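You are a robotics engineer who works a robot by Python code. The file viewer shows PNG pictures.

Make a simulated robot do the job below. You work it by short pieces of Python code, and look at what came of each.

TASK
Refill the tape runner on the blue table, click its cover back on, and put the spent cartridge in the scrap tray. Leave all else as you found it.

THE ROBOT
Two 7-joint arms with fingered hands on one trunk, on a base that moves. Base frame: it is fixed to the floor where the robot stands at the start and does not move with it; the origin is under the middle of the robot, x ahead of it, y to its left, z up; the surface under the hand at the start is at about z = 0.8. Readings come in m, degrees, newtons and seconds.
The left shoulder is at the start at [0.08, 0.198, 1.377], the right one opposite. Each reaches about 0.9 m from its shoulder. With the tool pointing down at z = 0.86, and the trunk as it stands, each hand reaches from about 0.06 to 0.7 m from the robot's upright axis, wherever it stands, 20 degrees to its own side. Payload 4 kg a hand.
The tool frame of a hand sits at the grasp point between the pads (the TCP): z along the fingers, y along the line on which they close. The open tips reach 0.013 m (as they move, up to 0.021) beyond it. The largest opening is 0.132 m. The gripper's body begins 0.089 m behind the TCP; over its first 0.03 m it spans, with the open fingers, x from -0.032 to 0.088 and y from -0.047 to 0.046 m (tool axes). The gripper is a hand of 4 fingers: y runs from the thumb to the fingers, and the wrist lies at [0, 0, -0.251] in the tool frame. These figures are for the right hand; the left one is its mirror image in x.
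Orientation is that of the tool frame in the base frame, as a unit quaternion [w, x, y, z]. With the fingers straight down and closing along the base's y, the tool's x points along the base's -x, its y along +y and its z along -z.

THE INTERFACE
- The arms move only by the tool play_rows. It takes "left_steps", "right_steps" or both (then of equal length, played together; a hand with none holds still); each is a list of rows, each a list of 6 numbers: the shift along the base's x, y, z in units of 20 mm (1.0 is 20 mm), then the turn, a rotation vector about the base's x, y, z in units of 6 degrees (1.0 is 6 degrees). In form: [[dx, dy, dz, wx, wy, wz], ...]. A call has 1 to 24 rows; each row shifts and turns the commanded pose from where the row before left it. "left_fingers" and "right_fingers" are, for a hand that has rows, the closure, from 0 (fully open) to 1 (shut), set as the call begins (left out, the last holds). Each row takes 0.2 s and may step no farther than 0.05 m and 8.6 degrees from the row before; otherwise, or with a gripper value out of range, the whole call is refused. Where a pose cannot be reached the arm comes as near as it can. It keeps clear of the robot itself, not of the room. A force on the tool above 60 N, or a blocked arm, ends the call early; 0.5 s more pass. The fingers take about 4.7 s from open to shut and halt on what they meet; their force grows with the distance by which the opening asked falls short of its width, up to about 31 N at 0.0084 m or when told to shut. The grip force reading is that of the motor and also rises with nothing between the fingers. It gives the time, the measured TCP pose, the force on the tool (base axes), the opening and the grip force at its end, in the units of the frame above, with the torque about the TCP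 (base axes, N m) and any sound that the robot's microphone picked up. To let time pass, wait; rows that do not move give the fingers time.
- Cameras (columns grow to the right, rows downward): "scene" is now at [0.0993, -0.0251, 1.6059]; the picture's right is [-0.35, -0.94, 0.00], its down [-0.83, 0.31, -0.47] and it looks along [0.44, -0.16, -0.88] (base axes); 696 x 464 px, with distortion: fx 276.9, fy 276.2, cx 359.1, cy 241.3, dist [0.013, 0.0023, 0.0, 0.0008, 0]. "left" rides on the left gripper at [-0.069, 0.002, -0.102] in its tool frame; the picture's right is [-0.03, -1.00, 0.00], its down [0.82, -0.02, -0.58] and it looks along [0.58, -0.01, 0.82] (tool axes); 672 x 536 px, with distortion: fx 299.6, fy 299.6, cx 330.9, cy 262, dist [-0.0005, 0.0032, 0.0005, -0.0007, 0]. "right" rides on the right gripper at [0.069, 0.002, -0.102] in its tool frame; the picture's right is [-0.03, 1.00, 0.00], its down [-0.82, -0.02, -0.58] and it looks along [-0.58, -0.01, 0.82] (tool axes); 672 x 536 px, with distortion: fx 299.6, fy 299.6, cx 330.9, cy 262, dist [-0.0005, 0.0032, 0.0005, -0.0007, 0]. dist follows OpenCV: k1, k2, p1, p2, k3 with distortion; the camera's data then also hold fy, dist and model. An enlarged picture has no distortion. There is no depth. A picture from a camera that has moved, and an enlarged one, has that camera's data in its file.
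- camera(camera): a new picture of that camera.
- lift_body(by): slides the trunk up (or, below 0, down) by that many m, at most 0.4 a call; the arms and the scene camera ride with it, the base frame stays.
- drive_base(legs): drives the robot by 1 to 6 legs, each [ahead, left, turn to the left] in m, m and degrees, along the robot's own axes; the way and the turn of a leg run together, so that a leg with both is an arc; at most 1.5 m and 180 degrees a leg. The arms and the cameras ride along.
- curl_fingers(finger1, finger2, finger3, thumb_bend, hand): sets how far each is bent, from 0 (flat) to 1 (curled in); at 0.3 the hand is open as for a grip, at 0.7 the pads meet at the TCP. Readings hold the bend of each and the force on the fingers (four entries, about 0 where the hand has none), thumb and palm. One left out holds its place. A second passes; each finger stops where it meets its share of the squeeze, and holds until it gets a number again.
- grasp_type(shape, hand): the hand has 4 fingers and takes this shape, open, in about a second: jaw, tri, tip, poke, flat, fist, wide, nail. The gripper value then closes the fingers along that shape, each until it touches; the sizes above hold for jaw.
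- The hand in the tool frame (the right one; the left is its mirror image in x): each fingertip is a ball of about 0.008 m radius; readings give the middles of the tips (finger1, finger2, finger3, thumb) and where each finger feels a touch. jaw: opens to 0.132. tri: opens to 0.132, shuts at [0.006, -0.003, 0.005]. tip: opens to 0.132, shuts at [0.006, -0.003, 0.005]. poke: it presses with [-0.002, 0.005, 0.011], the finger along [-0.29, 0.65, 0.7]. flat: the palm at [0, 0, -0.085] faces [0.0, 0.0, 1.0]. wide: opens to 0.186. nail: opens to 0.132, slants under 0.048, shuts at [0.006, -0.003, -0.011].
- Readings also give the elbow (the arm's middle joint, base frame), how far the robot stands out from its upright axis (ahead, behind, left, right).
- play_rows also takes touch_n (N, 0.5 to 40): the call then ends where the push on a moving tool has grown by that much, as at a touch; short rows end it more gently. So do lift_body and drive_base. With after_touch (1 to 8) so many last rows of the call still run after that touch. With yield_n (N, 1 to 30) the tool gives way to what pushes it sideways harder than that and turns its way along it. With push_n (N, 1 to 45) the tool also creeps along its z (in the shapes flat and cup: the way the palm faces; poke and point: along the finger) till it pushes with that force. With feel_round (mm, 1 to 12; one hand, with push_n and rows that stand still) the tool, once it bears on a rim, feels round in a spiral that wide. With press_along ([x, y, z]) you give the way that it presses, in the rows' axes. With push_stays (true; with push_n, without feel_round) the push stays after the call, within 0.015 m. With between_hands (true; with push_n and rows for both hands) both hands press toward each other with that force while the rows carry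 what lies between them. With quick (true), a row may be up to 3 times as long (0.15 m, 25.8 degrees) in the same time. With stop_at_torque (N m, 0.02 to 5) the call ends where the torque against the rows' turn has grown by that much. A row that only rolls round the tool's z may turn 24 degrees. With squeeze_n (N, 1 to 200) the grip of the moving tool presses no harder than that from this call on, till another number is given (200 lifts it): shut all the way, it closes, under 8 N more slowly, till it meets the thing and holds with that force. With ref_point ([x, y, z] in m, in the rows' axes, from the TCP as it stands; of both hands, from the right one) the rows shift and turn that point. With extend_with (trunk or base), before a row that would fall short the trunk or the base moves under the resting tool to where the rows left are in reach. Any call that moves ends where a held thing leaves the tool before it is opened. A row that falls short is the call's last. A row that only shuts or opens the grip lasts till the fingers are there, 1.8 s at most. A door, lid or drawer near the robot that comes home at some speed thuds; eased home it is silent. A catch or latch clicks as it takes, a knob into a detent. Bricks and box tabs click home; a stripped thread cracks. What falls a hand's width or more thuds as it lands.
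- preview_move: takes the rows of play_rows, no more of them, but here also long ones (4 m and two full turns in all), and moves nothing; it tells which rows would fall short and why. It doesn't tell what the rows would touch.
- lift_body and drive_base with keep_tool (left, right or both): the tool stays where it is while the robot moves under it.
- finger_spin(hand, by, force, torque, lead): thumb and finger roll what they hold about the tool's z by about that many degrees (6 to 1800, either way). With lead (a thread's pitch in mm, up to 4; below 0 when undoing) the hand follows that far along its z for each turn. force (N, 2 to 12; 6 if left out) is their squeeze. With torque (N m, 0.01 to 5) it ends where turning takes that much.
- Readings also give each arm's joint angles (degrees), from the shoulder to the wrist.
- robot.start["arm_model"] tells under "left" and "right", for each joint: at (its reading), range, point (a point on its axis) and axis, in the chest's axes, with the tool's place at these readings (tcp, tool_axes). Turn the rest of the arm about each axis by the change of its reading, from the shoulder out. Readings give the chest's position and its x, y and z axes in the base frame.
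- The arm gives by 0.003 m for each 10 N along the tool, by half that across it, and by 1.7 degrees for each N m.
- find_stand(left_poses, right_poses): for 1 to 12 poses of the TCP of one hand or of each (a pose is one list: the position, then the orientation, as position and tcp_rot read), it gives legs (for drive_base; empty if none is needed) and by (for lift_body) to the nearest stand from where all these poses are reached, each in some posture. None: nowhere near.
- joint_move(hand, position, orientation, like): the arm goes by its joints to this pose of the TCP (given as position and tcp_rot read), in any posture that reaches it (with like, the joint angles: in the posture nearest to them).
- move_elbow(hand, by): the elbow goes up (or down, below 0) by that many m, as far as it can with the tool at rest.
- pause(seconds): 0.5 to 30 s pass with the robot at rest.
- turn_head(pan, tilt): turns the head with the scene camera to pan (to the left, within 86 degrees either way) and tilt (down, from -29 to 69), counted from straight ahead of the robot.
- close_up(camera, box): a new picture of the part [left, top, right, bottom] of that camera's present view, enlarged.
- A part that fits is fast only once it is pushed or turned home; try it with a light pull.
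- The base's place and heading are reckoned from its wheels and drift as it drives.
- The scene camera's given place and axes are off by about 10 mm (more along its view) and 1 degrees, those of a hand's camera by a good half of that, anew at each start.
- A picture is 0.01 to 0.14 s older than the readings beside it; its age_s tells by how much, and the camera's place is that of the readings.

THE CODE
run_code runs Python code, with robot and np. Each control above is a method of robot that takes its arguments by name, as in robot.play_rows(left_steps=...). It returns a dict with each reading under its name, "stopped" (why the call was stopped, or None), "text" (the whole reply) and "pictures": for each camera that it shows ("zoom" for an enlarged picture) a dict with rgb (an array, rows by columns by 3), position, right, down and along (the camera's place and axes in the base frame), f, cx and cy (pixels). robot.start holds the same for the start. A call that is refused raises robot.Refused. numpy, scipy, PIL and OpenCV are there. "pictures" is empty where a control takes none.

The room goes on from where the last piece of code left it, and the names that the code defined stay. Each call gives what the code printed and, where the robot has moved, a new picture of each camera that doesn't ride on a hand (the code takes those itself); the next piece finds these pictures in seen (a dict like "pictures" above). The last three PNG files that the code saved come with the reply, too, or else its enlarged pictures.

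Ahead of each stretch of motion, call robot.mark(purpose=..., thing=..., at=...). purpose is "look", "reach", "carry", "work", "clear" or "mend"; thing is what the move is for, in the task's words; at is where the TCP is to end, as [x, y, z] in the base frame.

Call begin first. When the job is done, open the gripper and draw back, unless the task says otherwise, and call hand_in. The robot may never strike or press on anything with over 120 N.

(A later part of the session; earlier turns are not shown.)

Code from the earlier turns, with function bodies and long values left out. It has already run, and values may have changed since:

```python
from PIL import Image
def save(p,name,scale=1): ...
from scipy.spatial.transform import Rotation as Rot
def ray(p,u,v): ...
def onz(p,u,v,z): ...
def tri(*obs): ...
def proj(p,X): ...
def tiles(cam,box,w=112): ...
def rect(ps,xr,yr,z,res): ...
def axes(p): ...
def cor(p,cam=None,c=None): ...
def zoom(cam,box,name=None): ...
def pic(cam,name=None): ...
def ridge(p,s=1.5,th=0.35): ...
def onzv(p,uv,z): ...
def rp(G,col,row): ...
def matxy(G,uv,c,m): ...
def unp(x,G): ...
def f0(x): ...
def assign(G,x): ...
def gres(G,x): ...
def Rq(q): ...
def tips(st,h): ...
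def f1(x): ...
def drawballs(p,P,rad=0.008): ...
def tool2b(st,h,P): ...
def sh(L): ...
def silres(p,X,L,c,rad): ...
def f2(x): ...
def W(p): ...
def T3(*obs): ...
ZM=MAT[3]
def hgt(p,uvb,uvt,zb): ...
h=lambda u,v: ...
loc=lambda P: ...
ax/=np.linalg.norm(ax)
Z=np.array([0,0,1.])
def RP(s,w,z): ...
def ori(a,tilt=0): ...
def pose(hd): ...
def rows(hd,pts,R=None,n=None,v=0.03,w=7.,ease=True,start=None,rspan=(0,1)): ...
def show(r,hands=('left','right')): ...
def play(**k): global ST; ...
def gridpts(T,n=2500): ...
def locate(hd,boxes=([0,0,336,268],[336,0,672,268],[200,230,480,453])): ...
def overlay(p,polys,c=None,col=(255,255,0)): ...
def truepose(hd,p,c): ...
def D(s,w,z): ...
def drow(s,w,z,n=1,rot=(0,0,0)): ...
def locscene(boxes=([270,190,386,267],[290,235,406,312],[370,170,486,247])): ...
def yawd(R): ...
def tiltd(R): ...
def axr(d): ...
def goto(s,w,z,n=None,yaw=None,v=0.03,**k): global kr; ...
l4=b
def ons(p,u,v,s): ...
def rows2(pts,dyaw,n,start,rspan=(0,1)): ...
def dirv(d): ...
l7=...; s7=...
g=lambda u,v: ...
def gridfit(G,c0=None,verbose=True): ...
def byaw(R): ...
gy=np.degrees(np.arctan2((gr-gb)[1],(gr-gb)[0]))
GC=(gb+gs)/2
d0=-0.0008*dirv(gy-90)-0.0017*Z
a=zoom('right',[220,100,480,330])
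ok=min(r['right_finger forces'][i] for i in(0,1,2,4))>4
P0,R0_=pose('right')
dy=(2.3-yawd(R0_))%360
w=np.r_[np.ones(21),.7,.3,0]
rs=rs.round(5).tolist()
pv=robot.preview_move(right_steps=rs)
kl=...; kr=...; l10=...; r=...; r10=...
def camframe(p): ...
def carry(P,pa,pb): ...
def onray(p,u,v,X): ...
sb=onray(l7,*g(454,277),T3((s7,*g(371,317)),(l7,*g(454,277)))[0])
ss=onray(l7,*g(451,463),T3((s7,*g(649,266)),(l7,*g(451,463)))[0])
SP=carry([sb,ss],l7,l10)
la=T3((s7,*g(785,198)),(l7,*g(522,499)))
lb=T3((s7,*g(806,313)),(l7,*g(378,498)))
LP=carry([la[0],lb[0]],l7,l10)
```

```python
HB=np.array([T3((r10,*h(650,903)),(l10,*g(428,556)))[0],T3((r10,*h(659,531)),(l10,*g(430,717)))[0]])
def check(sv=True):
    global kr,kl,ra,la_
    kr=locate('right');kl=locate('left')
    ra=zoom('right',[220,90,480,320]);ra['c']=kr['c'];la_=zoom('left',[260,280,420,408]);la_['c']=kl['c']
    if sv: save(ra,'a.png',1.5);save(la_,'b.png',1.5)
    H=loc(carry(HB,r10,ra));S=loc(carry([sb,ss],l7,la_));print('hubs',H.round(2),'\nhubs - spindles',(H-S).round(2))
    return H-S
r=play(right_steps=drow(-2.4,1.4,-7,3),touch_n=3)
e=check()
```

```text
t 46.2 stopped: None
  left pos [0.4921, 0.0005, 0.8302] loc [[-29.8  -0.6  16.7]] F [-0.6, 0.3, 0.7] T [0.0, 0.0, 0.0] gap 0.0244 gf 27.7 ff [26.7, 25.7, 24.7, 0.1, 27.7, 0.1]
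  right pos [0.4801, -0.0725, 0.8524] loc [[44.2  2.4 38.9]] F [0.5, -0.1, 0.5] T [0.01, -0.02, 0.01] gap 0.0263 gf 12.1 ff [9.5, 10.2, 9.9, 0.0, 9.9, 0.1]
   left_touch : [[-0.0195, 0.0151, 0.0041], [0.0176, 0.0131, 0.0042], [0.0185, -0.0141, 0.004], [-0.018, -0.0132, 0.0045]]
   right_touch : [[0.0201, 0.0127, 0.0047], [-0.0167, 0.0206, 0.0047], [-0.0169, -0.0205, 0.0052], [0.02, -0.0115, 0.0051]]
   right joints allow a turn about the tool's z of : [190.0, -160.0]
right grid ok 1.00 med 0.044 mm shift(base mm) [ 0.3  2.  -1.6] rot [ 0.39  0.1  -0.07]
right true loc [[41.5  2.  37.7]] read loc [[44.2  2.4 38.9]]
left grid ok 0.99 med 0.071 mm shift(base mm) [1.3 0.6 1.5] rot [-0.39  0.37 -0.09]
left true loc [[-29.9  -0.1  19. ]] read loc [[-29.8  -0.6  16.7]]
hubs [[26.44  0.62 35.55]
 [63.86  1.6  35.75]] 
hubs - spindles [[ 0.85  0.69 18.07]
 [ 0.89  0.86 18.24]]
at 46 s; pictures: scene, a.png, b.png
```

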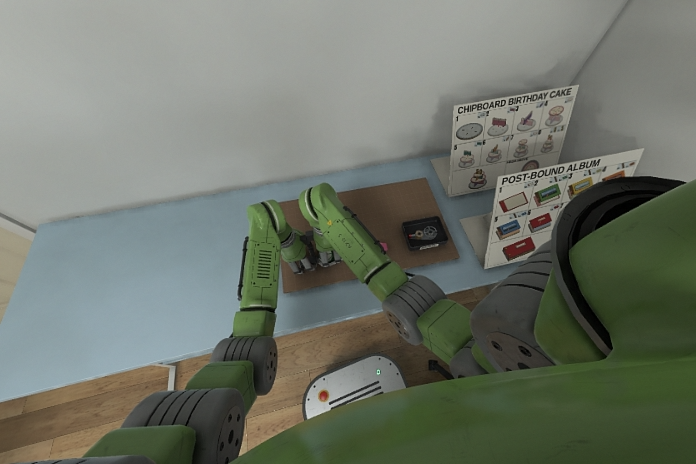

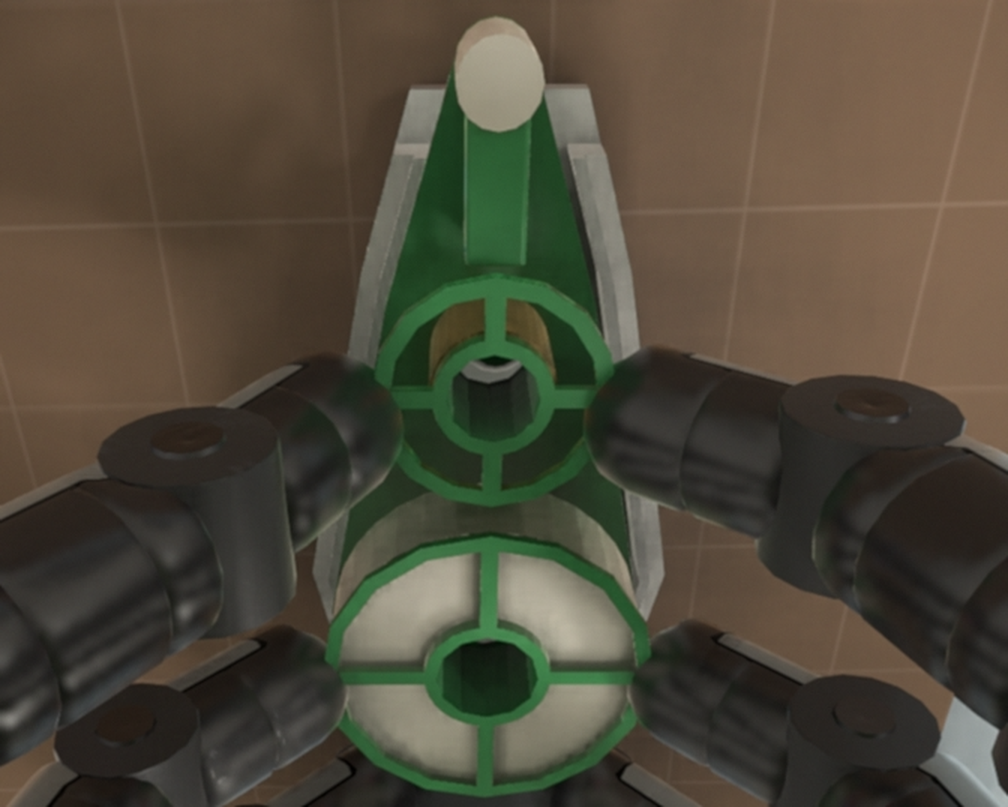

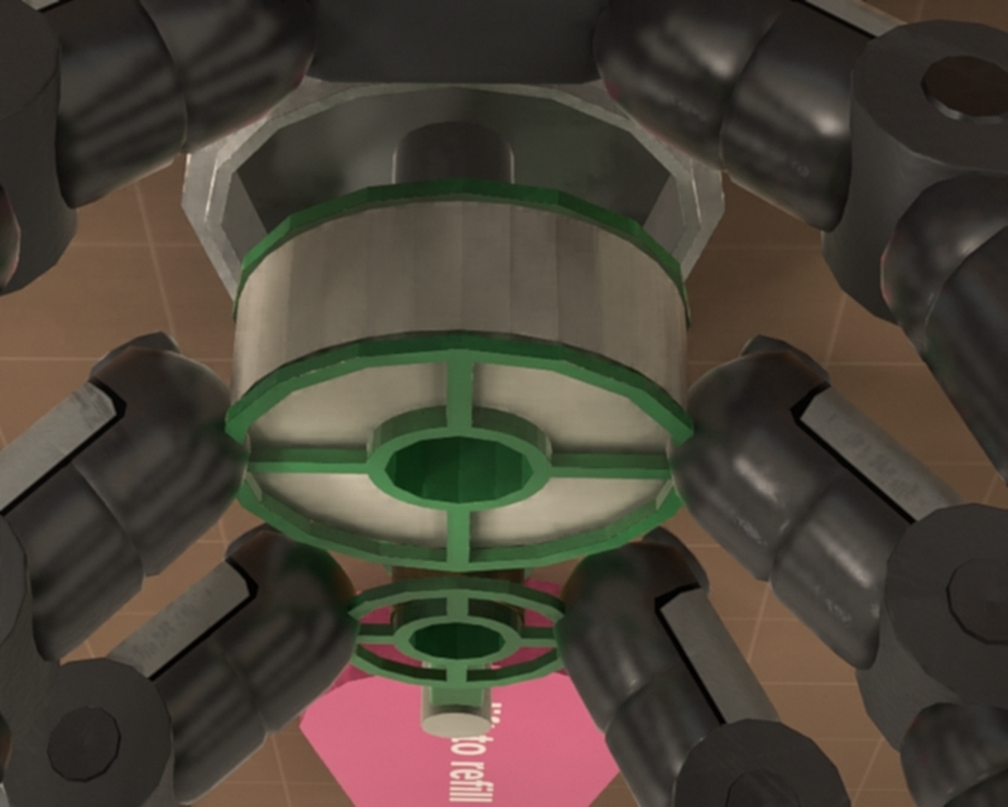

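```python
r=play(right_steps=drow(-0.5,-0.2,-3,2)+drow(0,0,-10,4)+drow(0,0,-5,4),touch_n=5)
e=check()
```

```text
t 48.6 stopped: None
  left pos [0.492, 0.0006, 0.8299] loc [[-29.8  -0.8  16.4]] F [1.1, -0.1, 0.7] T [0.07, -0.07, 0.05] gap 0.0245 gf 28.4 ff [26.4, 25.9, 24.1, 0.0, 29.0, 0.1]
  right pos [0.4781, -0.0721, 0.8362] loc [[44.2  0.4 22.7]] F [-1.7, -0.3, 3.8] T [-0.06, 0.08, -0.01] gap 0.0261 gf 11.9 ff [14.3, 10.0, 10.6, 0.0, 10.0, 0.0]
   left_touch : [[-0.0193, 0.0146, 0.004], [0.0183, 0.0137, 0.0037], [0.0174, -0.0142, 0.0045], [-0.0187, -0.0133, 0.0032]]
   right_touch : [[0.0186, 0.0136, 0.0061], [-0.0166, 0.021, 0.0056], [-0.0171, -0.0211, 0.005], [0.02, -0.0124, 0.0051]]
   right joints allow a turn about the tool's z of : [190.0, -170.0]
right grid ok 0.99 med 0.048 mm shift(base mm) [-0.1  2.1  1.3] rot [ 0.44 -0.01 -0.1 ]
right true loc [[41.4 -0.2 24.5]] read loc [[44.2  0.4 22.7]]
left grid ok 0.99 med 0.077 mm shift(base mm) [1.9 0.9 0.8] rot [-0.46  0.43 -0.17]
left true loc [[-30.2   0.2  18. ]] read loc [[-29.8  -0.8  16.4]]
hubs [[25.46 -0.43 19.77]
 [62.87  0.53 19.98]] 
hubs - spindles [[-0.01 -0.37  2.67]
 [ 0.03 -0.26  2.94]]
at 49 s; pictures: scene, a.png, b.png
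```

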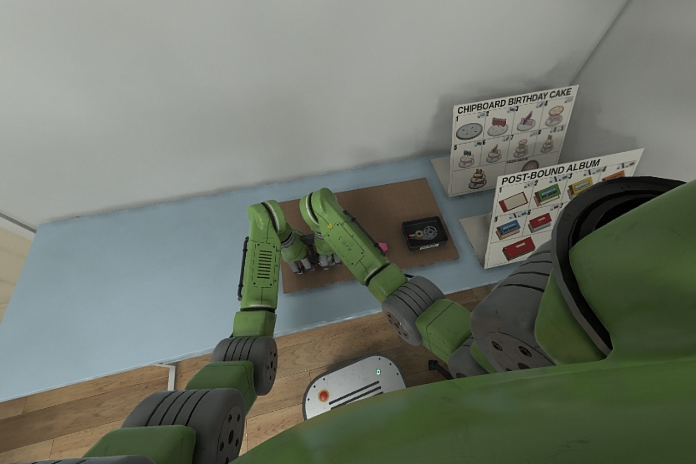

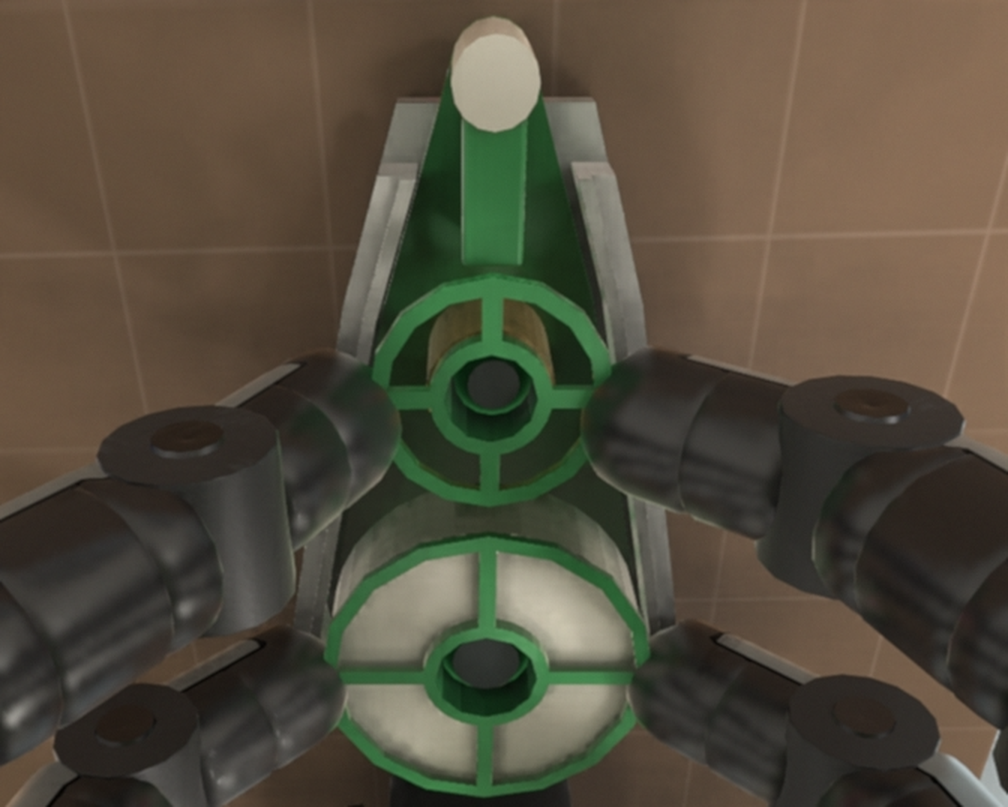

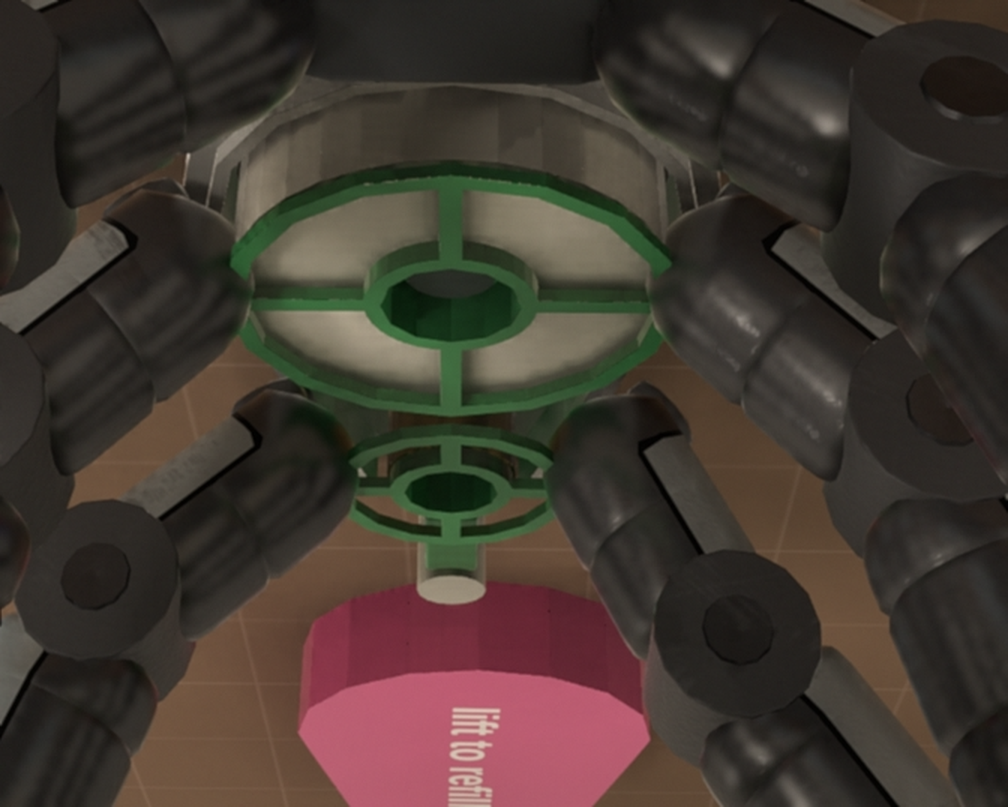

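```python
robot.mark(purpose='clear',thing="new (green) cartridge",at=RP(42,0,50).tolist())
r=play(right_steps=[[0]*6],right_fingers=0.53)
kr=locate('right');kl=locate('left')
l11=zoom('left',[240,250,440,410]);l11['c']=kl['c']
Image.fromarray(np.hstack([l4['rgb'],l11['rgb']]).astype(np.uint8)).save('a.png')
Image.fromarray(((l4['rgb'].astype(float)+l11['rgb'])/2).astype(np.uint8)[130:450,130:490]).resize((1080,960),Image.LANCZOS).save('b.png')
r11=zoom('right',[220,90,480,320]);r11['c']=kr['c'];save(r11,'c.png',1.5)
```

```text
t 50.6 stopped: None
  left pos [0.492, 0.0004, 0.8302] loc [[-29.6  -0.7  16.7]] F [0.6, -0.5, -0.7] T [0.02, 0.0, 0.0] gap 0.0245 gf 28.0 ff [26.2, 26.6, 23.8, 0.0, 28.9, 0.1]
  right pos [0.4782, -0.0718, 0.8365] loc [[43.9  0.4 23. ]] F [-0.1, 0.8, 0.1] T [0.01, 0.0, -0.01] gap 0.0618 gf 0.0 ff [0.0, 0.1, 0.1, 0.0, 0.1, 0.0]
   left_mean force : [-0.02, 0.08, 0.15]
   left_touch : [[-0.019, 0.0156, 0.0034], [0.0178, 0.0145, 0.0042], [0.018, -0.0137, 0.0045], [-0.0179, -0.0126, 0.0042]]
   right_mean force : [-0.23, -0.1, 0.29]
   right joints allow a turn about the tool's z of : [190.0, -170.0]
right grid ok 0.98 med 0.048 mm shift(base mm) [-0.   2.2  1.2] rot [ 0.44 -0.02 -0.1 ]
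right true loc [[41.  -0.  24.7]] read loc [[43.9  0.4 23. ]]
left grid ok 0.99 med 0.080 mm shift(base mm) [ 1.5 -0.   0.8] rot [-0.47  0.27 -0.27]
left true loc [[-29.1   0.   18.4]] read loc [[-29.6  -0.7  16.7]]
at 51 s; pictures: scene, a.png, b.png, c.png
```

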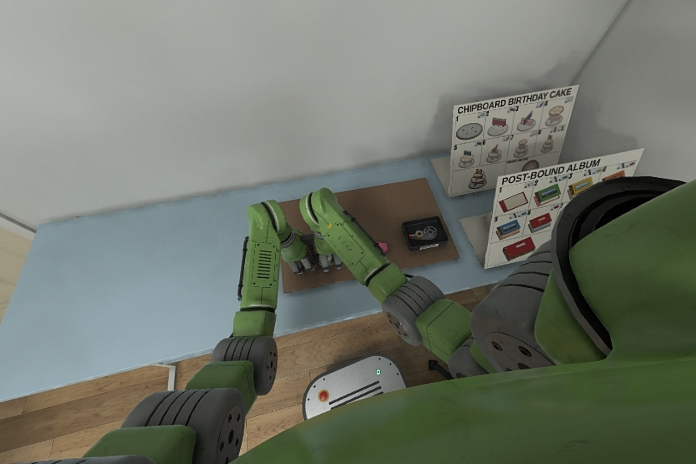

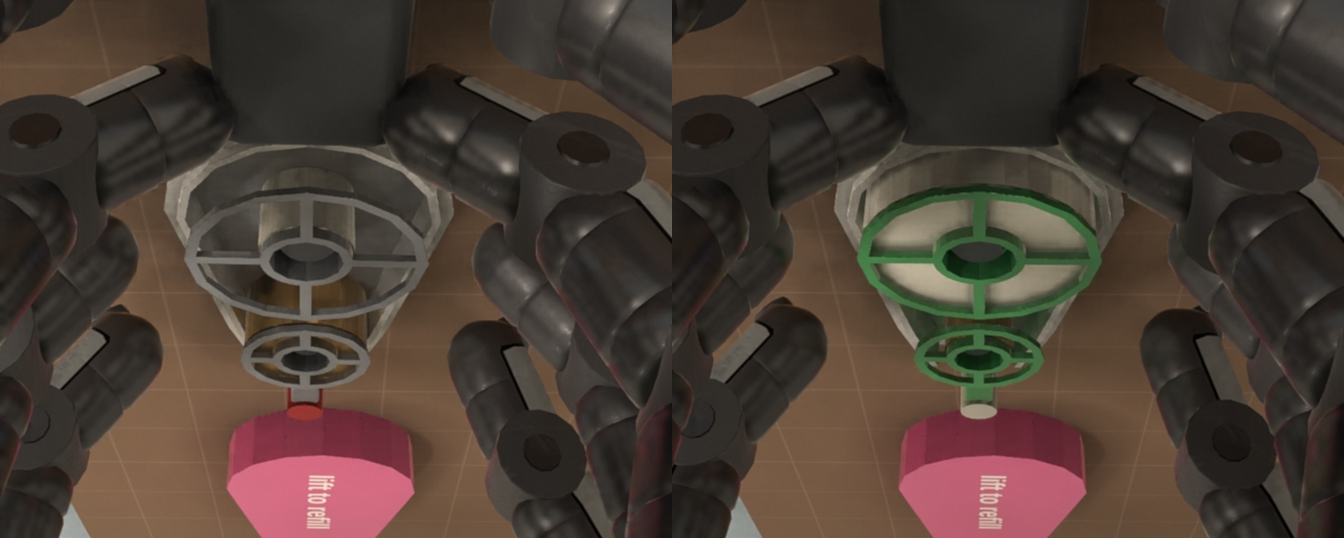

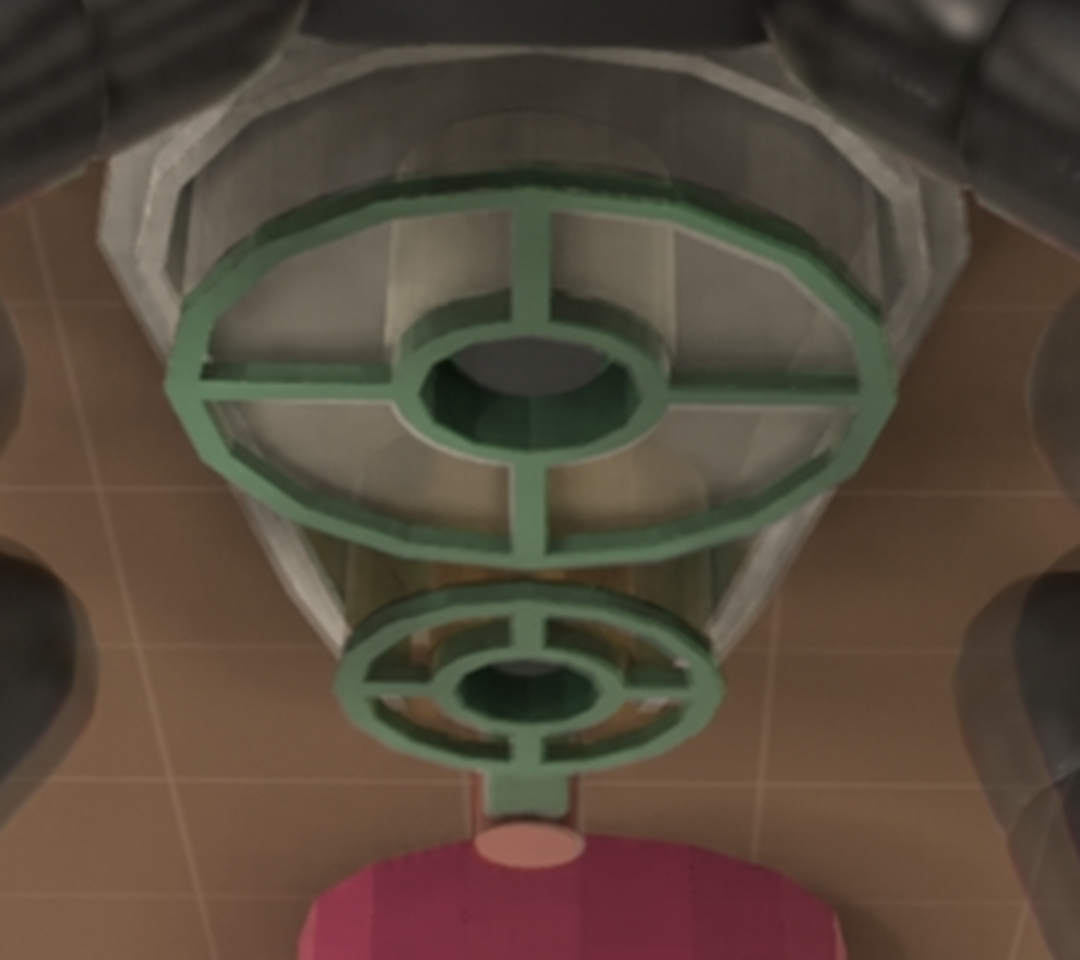

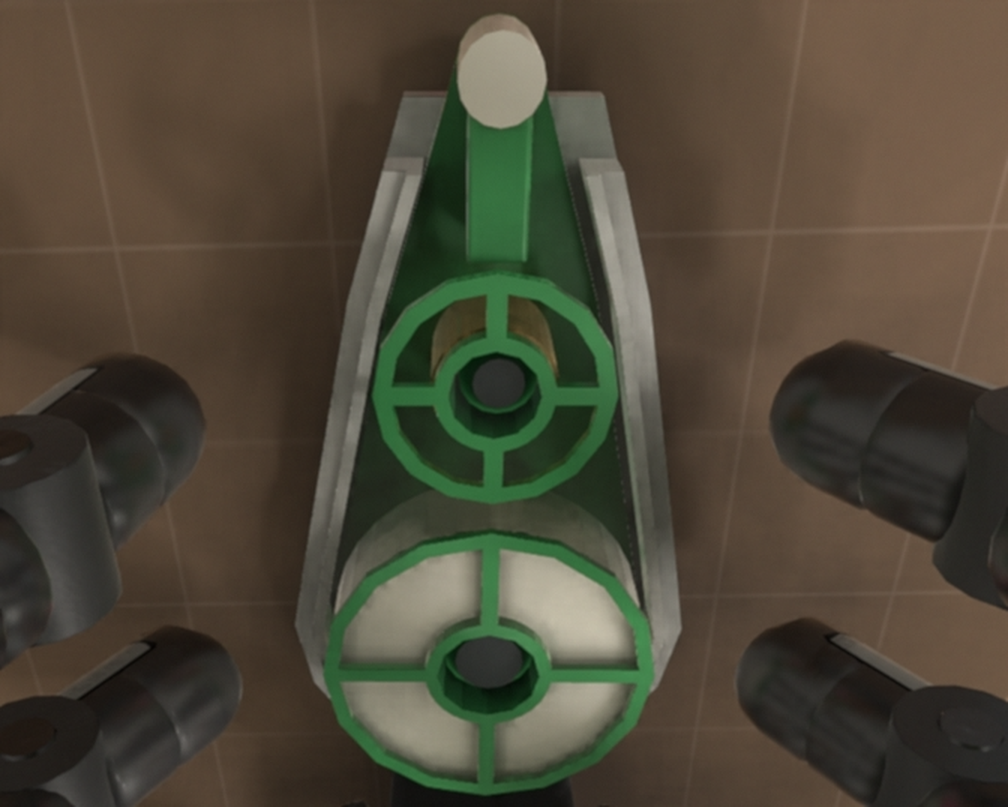

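```python
cv=loc(np.array([onz(W(l7),*g(*q),ZM+.0123) for q in [(298,724),(651,734),(480,663)]]));print(cv)
l0=loc(kr['P'])[0];cs=cv[2,0]+38;cw=(cv[0,1]+cv[1,1])/2
Rt=Rot.from_rotvec(Z*np.radians(0.2-yawd(kr['R'])))*kr['R']
rs=rows('right',[RP(l0[0],l0[1],40),RP(l0[0]+5,l0[1],54),RP(cs-3,cw,50),RP(cs,cw,28)],Rt,n=10,start=(kr['P'],kr['R']))
pv=robot.preview_move(right_steps=rs);print(pv['text']);print(np.cumsum(np.array(rs)[:,:3],0)*20)
if 'every row' in pv['text']:
    robot.mark(purpose='reach',thing="tape runner's cover",at=RP(cs,cw,14).tolist())
    r=play(right_steps=rs)
    kr=locate('right');print(yawd(kr['R']),tiltd(kr['R']))
    r12=zoom('right',[190,90,510,340]);r12['c']=kr['c'];save(r12,'a.png',2)
    r13=zoom('right',[285,325,430,441],'b.png');r13['c']=kr['c']
    cS4=locscene();s13=zoom('scene',[312,245,352,272],'c.png');s13['c']=cS4
    kl=locate('left');l13=zoom('left',[240,250,440,410]);l13['c']=kl['c']
```

```text
[[158.7758 -18.5391  12.3   ]
 [158.9807  32.6314  12.3   ]
 [133.4605   6.7922  12.3   ]]
every row is in reach
right fingertips at the last pose, as now bent (base frame): [[0.418, -0.211, 0.834], [0.424, -0.175, 0.833], [0.502, -0.191, 0.833], [0.494, -0.227, 0.834]]
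[[  -0.0028   -0.0134    7.0168]
 [  -0.474    -2.2882   21.797 ]
 [  -3.2874  -20.5338   27.0896]
 [  -6.237   -40.3488   27.6996]
 [  -9.1706  -60.1782   27.4322]
 [ -12.0956  -79.9932   26.6038]
 [ -15.0188  -99.7496   24.9102]
 [ -17.9    -119.0884   20.781 ]
 [ -19.338  -128.278    10.2066]
 [ -19.5302 -129.2064    3.254 ]]
t 53.1 stopped: None
  left pos [0.492, 0.0003, 0.8302] loc [[-29.5  -0.7  16.7]] F [0.4, 0.1, 1.1] T [0.02, 0.01, 0.02] gap 0.0245 gf 28.0 ff [26.4, 26.4, 24.1, 0.0, 28.8, 0.0]
  right pos [0.4584, -0.201, 0.8376] loc [[174.4   7.2  24.1]] F [0.1, -0.4, -0.4] T [0.03, -0.01, 0.01] gap 0.0619 gf 0.1 ff [0.0, 0.1, 0.0, 0.0, 0.1, 0.1]
   left_touch : [[-0.0189, 0.0143, 0.0042], [0.0174, 0.0145, 0.0035], [0.0189, -0.0139, 0.0039], [-0.0177, -0.013, 0.004]]
   right joints allow a turn about the tool's z of : [200.0, -150.0]
right grid ok 0.99 med 0.087 mm shift(base mm) [ 2.   3.8 -0.4] rot [ 0.4   0.04 -0.08]
right true loc [[169.5   8.3  24.2]] read loc [[174.4   7.2  24.1]]
0.6565370968722376 [-0.46 -0.21]
scene grid ok 0.99 med 0.079 mm shift(base mm) [0.5 0.  0.3] rot [-0.01  0.03  0.  ]
left grid ok 0.99 med 0.072 mm shift(base mm) [ 1.6 -0.   0.7] rot [-0.49  0.27 -0.27]
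left true loc [[-29.    0.2  18.3]] read loc [[-29.5  -0.7  16.7]]
at 53 s; pictures: scene, a.png, b.png, c.png
```

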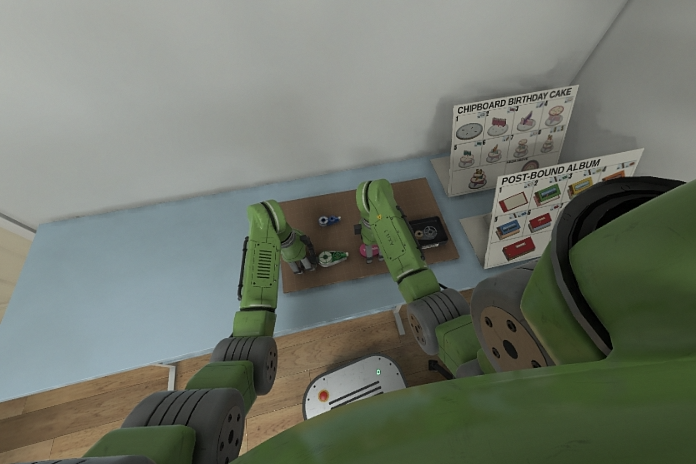

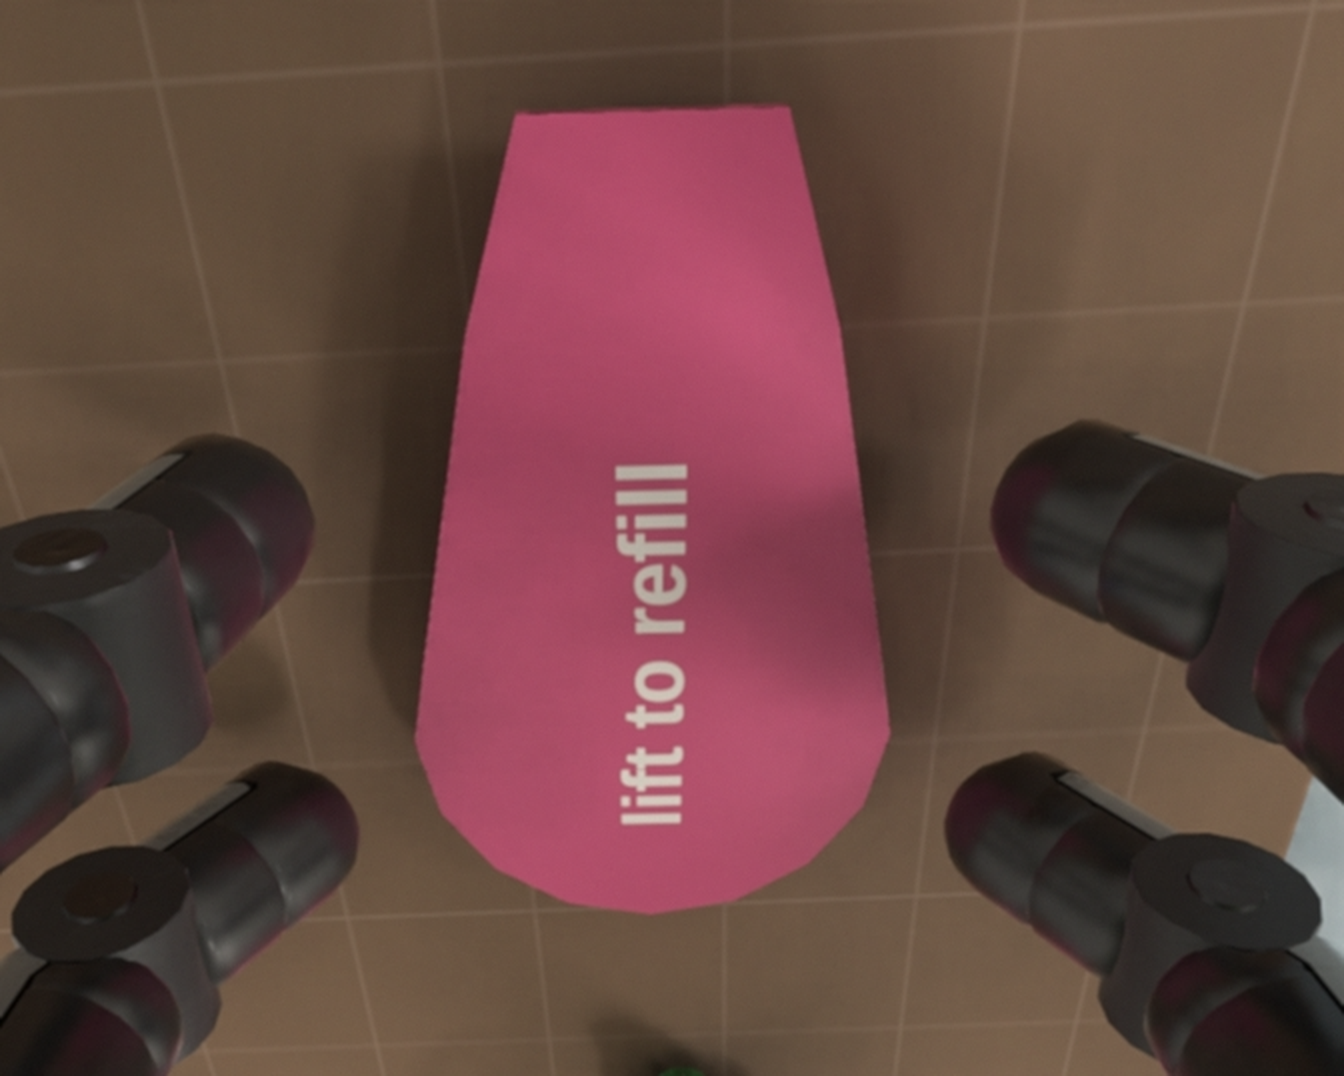

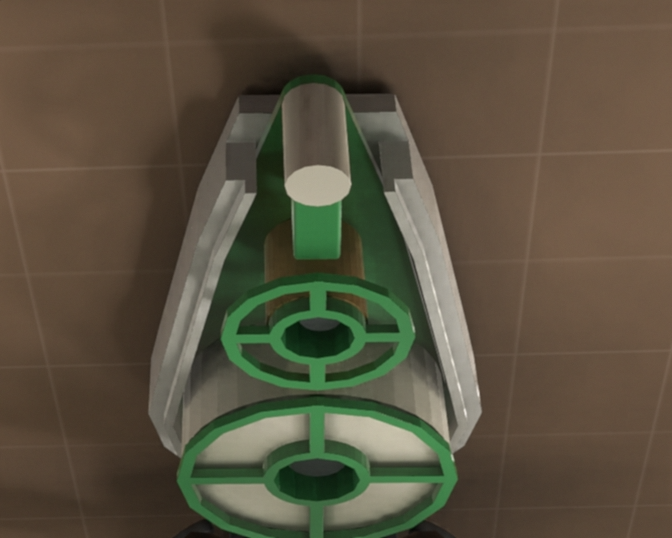

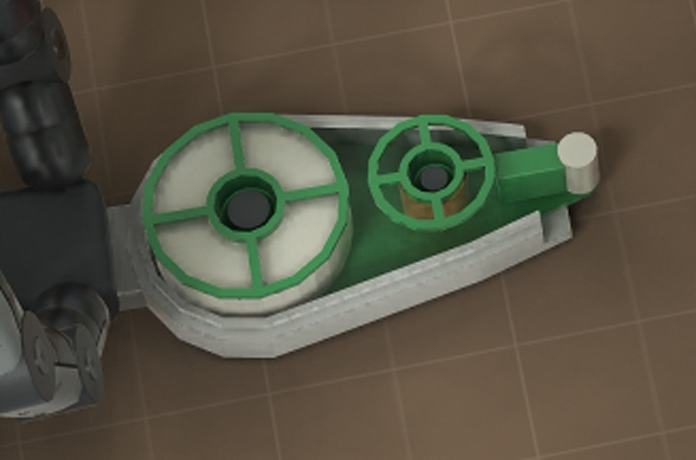

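```python
CVpx=[(514,114),(791,108),(415,740),(890,736),(652,914)]
CV=np.array([onz(W(r12),*h(*q),ZM+.0123) for q in CVpx]);print(loc(CV))
print(T3((r12,*h(415,740)),(l13,1087-672,487)),T3((r12,*h(890,736)),(l13,899-672,482)))
r=play(right_steps=drow(1.2,-0.4,-7,2)+drow(0,0,-3.6,3),touch_n=2)
kr=locate('right');print(yawd(kr['R']),tiltd(kr['R']))
if loc(kr['P'])[0,2]<14.8:
    r=play(right_steps=[[0]*6],right_fingers=1.0,squeeze_n=20);print(r['right_fingertips'])
    kr=locate('right');print(yawd(kr['R']),tiltd(kr['R']))
r14=zoom('right',[190,90,510,340]);r14['c']=kr['c'];save(r14,'a.png',2)
l14=zoom('left',[270,360,400,464],'b.png');l14['c']=kl['c']
```

```text
[[219.7319  18.7701  12.3   ]
 [219.91    -3.3787  12.3   ]
 [158.5808  32.3876  12.3   ]
 [158.6795 -18.7732  12.3   ]
 [133.0003   6.4139  12.3   ]]
(array([ 0.4867, -0.1899,  0.8247]), [0.0001, 0.0001]) (array([ 0.4363, -0.1797,  0.8247]), [0.0004, 0.0004])
t 54.4 stopped: None
  left pos [0.492, 0.0002, 0.8302] loc [[-29.4  -0.7  16.7]] F [-1.0, 0.0, 0.3] T [-0.03, 0.01, 0.01] gap 0.0245 gf 27.7 ff [27.3, 25.6, 24.8, 0.0, 28.2, 0.0]
  right pos [0.4588, -0.201, 0.8275] loc [[174.3   7.6  14. ]] F [-0.7, -0.7, 0.6] T [0.03, 0.01, -0.01] gap 0.0619 gf 0.1 ff [0.0, 0.0, 0.0, 0.0, 0.0, 0.0]
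   left_touch : [[-0.0186, 0.0149, 0.004], [0.0176, 0.0133, 0.0036], [0.0184, -0.0143, 0.0041], [-0.019, -0.0133, 0.0037]]
   right joints allow a turn about the tool's z of : [200.0, -150.0]
right grid ok 0.99 med 0.090 mm shift(base mm) [ 1.2  4.  -0.4] rot [ 0.54 -0.05 -0.04]
right true loc [[169.2   7.9  14.2]] read loc [[174.3   7.6  14. ]]
0.792139369162624 [-0.61 -0.15]
t 56.1 stopped: None
  left pos [0.492, 0.0002, 0.8302] loc [[-29.4  -0.7  16.7]] F [-0.3, -0.3, -0.6] T [-0.01, -0.01, 0.03] gap 0.0245 gf 28.0 ff [27.2, 25.6, 24.8, 0.0, 28.1, 0.1]
  right pos [0.4587, -0.201, 0.8275] loc [[174.3   7.5  14. ]] F [0.9, 0.0, 0.8] T [-0.01, 0.02, -0.03] gap 0.0371 gf 19.7 ff [18.7, 18.4, 17.9, 0.1, 18.8, 0.1]
   left_mean force : [-0.05, -0.13, 0.0]
   left_touch : [[-0.0183, 0.0152, 0.0044], [0.0183, 0.0136, 0.0043], [0.0181, -0.0141, 0.004], [-0.0181, -0.0126, 0.0033]]
   right_mean force : [0.03, 0.06, -0.02]
   right_touch : [[0.0171, 0.0208, 0.005], [-0.0169, 0.0261, 0.005], [-0.0179, -0.0241, 0.0043], [0.0182, -0.0191, 0.005]]
   right joints allow a turn about the tool's z of : [200.0, -150.0]
[[0.0175, 0.025, 0.0052], [-0.018, 0.0293, 0.0055], [-0.0172, -0.0286, 0.0058], [0.0185, -0.0233, 0.0047]]
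right grid ok 0.99 med 0.084 mm shift(base mm) [ 1.2  4.  -0.5] rot [ 0.55 -0.06 -0.04]
right true loc [[169.2   7.8  14.1]] read loc [[174.3   7.5  14. ]]
0.7928018979401127 [-0.62 -0.14]
at 56 s; pictures: scene, a.png, b.png
```

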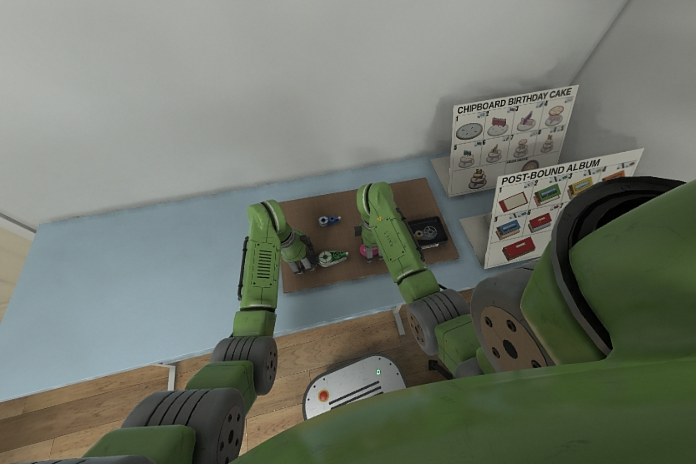

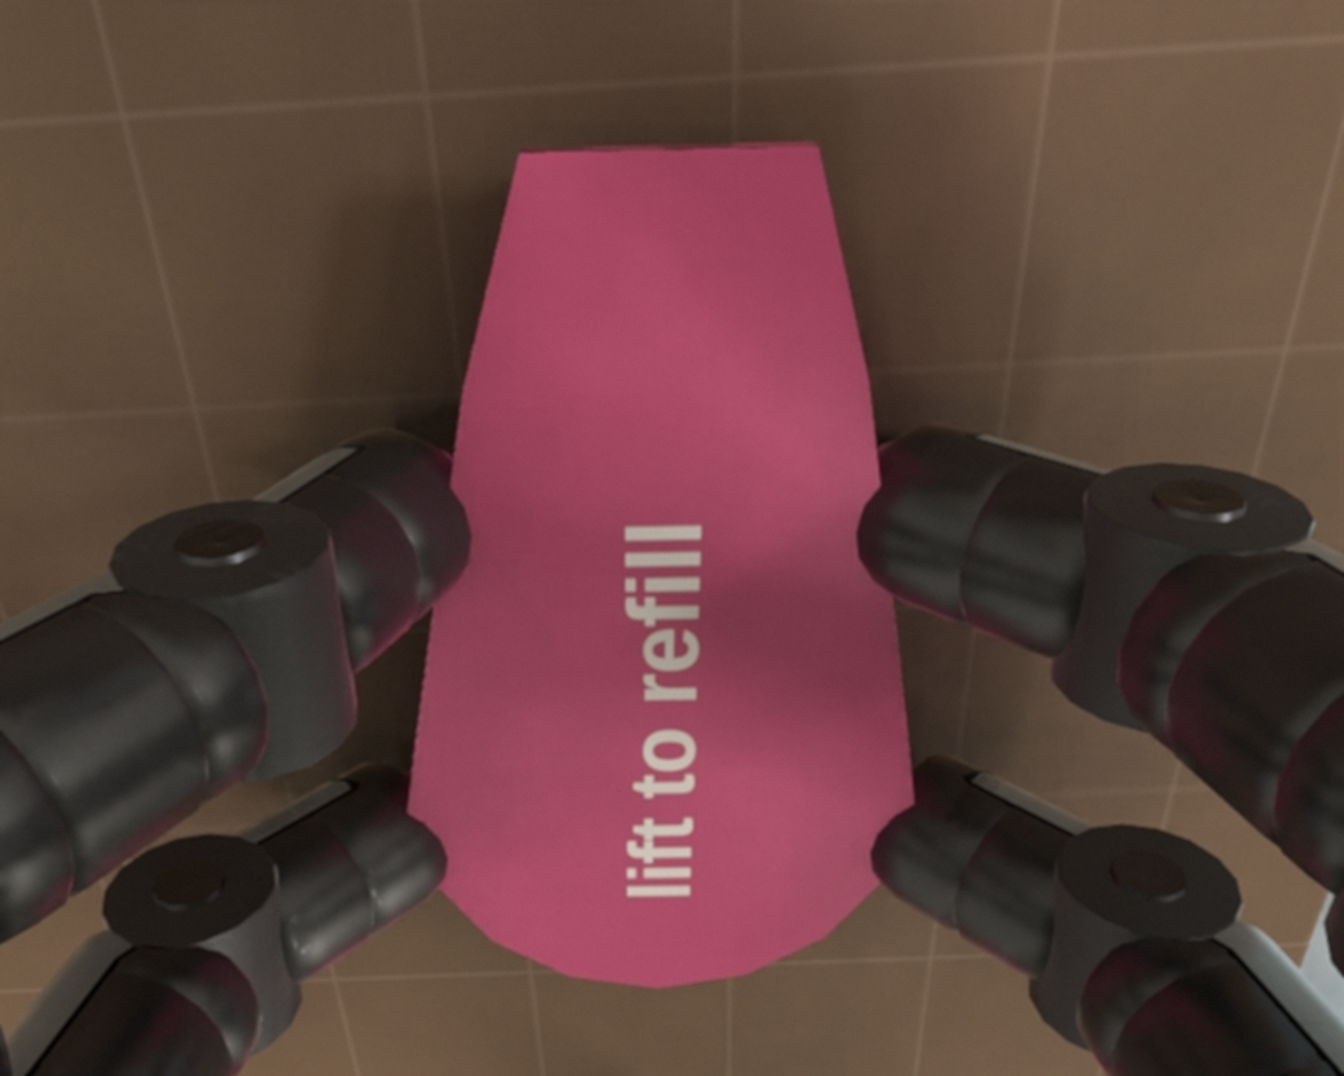

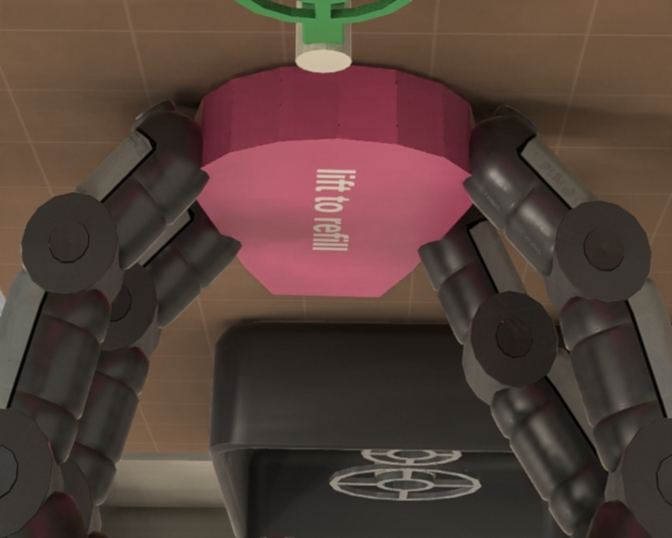

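```python
CV=np.array([onz(W(r14),*h(*q),ZM+.012) for q in [(519,154),(820,147),(408,806),(914,801),(658,989)]]);cl=loc(CV);print(cl)
cyaw=np.degrees(np.arctan2(*((cl[0]+cl[1])/2-cl[4])[1::-1]))
H2=[]
for nm,o in(('big',[(s13,246,205),(l13,307,261),(r13,317,479)]),('small',[(s13,432,173),(l13,306,359),(r13,318,337)]),('roller',[(s13,577,150),(l13,306,411),(r13,318,185)])):
    t=T3(*o);print(nm,loc(t[0]),t[1]);H2.append(loc(t[0])[0])
ryaw=np.degrees(np.arctan2(*(H2[2]-H2[0])[1::-1]));print(cyaw,ryaw)
print('nose',loc(onz(W(r13),237,95,ZM+.001)),loc(onz(W(r13),396,93,ZM+.001)))
l0=loc(kr['P'])[0];ts_=l0[0]-cl[4,0]+H2[0][0]-25.5;tw=l0[1]-(cl[2,1]+cl[3,1])/2+H2[0][1];print(ts_,tw)
Rt=Rot.from_rotvec(Z*np.radians(ryaw-cyaw))*kr['R']
rs=rows('right',[RP(l0[0],l0[1],36),RP(l0[0]-5,l0[1],54),RP(ts_+6,tw,54),RP(ts_-1,tw,39)],Rt,n=11,start=(kr['P'],kr['R']))
pv=robot.preview_move(right_steps=rs);print(pv['text']);print(np.cumsum(np.array(rs)[:,:3],0)*20)
if 'every row' in pv['text']:
    robot.mark(purpose='carry',thing="tape runner's cover",at=RP(ts_,tw,23).tolist())
    r=play(right_steps=rs)
    kr=locate('right');print(yawd(kr['R']),tiltd(kr['R']));kl=locate('left')
    r15=zoom('right',[190,90,510,340]);r15['c']=kr['c'];save(r15,'a.png',2)
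    l15=zoom('left',[250,280,430,424]);l15['c']=kl['c'];save(l15,'b.png',2)
    s15=zoom('scene',[308,245,348,272],'c.png')
```

```text
[[219.6843  17.7927  12.    ]
 [219.9166  -4.5155  12.    ]
 [158.3674  31.9197  12.    ]
 [158.6508 -19.6429  12.    ]
 [131.7251   5.8818  12.    ]]
big [[25.6694 -0.55   19.9246]] [0.0003, 0.0003, 0.0001]
small [[63.0481  0.3841 19.9017]] [0.0004, 0.0002, 0.0002]
roller [[92.511   1.2928 18.0681]] [0.0001, 0.0001, 0.0001]
0.4923113648573234 1.5792113833170782
nose [[88.3644 10.9809  1.    ]] [[ 88.653  -10.1602   1.    ]]
37.6160773228746 1.1182800072885932
every row is in reach
right fingertips at the last pose, as now bent (base frame): [[0.451, -0.084, 0.848], [0.453, -0.048, 0.848], [0.511, -0.058, 0.848], [0.498, -0.093, 0.848]]
[[  0.      -0.       6.205 ]
 [  0.0796   0.3844  19.1992]
 [  1.3234   7.4744  34.8974]
 [  4.0908  25.5686  38.4006]
 [  6.8756  44.0186  39.5888]
 [  9.6522  62.5084  39.8696]
 [ 12.4288  80.9998  39.7106]
 [ 15.2182  99.4728  38.96  ]
 [ 18.0244 117.7968  36.7106]
 [ 19.8048 128.5876  30.4926]
 [ 20.337  131.157   24.8698]]
t 58.8 stopped: None
  left pos [0.492, 0.0004, 0.8302] loc [[-29.6  -0.7  16.7]] F [0.2, -0.9, -0.7] T [0.01, -0.02, -0.01] gap 0.0245 gf 28.0 ff [27.3, 25.6, 24.8, 0.0, 28.2, 0.1]
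  right pos [0.479, -0.0703, 0.8512] loc [[42.2  0.9 37.7]] F [-0.6, 0.0, 0.5] T [-0.03, 0.02, -0.02] gap 0.037 gf 20.4 ff [18.8, 18.3, 17.9, 0.0, 18.7, 0.0]
   left_touch : [[-0.02, 0.0156, 0.0043], [0.0177, 0.014, 0.0045], [0.0178, -0.015, 0.0043], [-0.0196, -0.013, 0.0038]]
   right_touch : [[0.0172, 0.0206, 0.0052], [-0.0184, 0.0263, 0.0052], [-0.0184, -0.0243, 0.0049], [0.0178, -0.0188, 0.0046]]
   right joints allow a turn about the tool's z of : [190.0, -170.0]
right grid ok 0.99 med 0.055 mm shift(base mm) [-0.3  2.2 -1.4] rot [ 0.38  0.05 -0.09]
right true loc [[39.5  0.1 36.7]] read loc [[42.2  0.9 37.7]]
1.4759907248825994 [-0.43 -0.21]
left grid ok 0.99 med 0.069 mm shift(base mm) [1.6 0.  0.7] rot [-0.5   0.28 -0.27]
left true loc [[-29.1   0.1  18.3]] read loc [[-29.6  -0.7  16.7]]
at 59 s; pictures: scene, a.png, b.png, c.png
```

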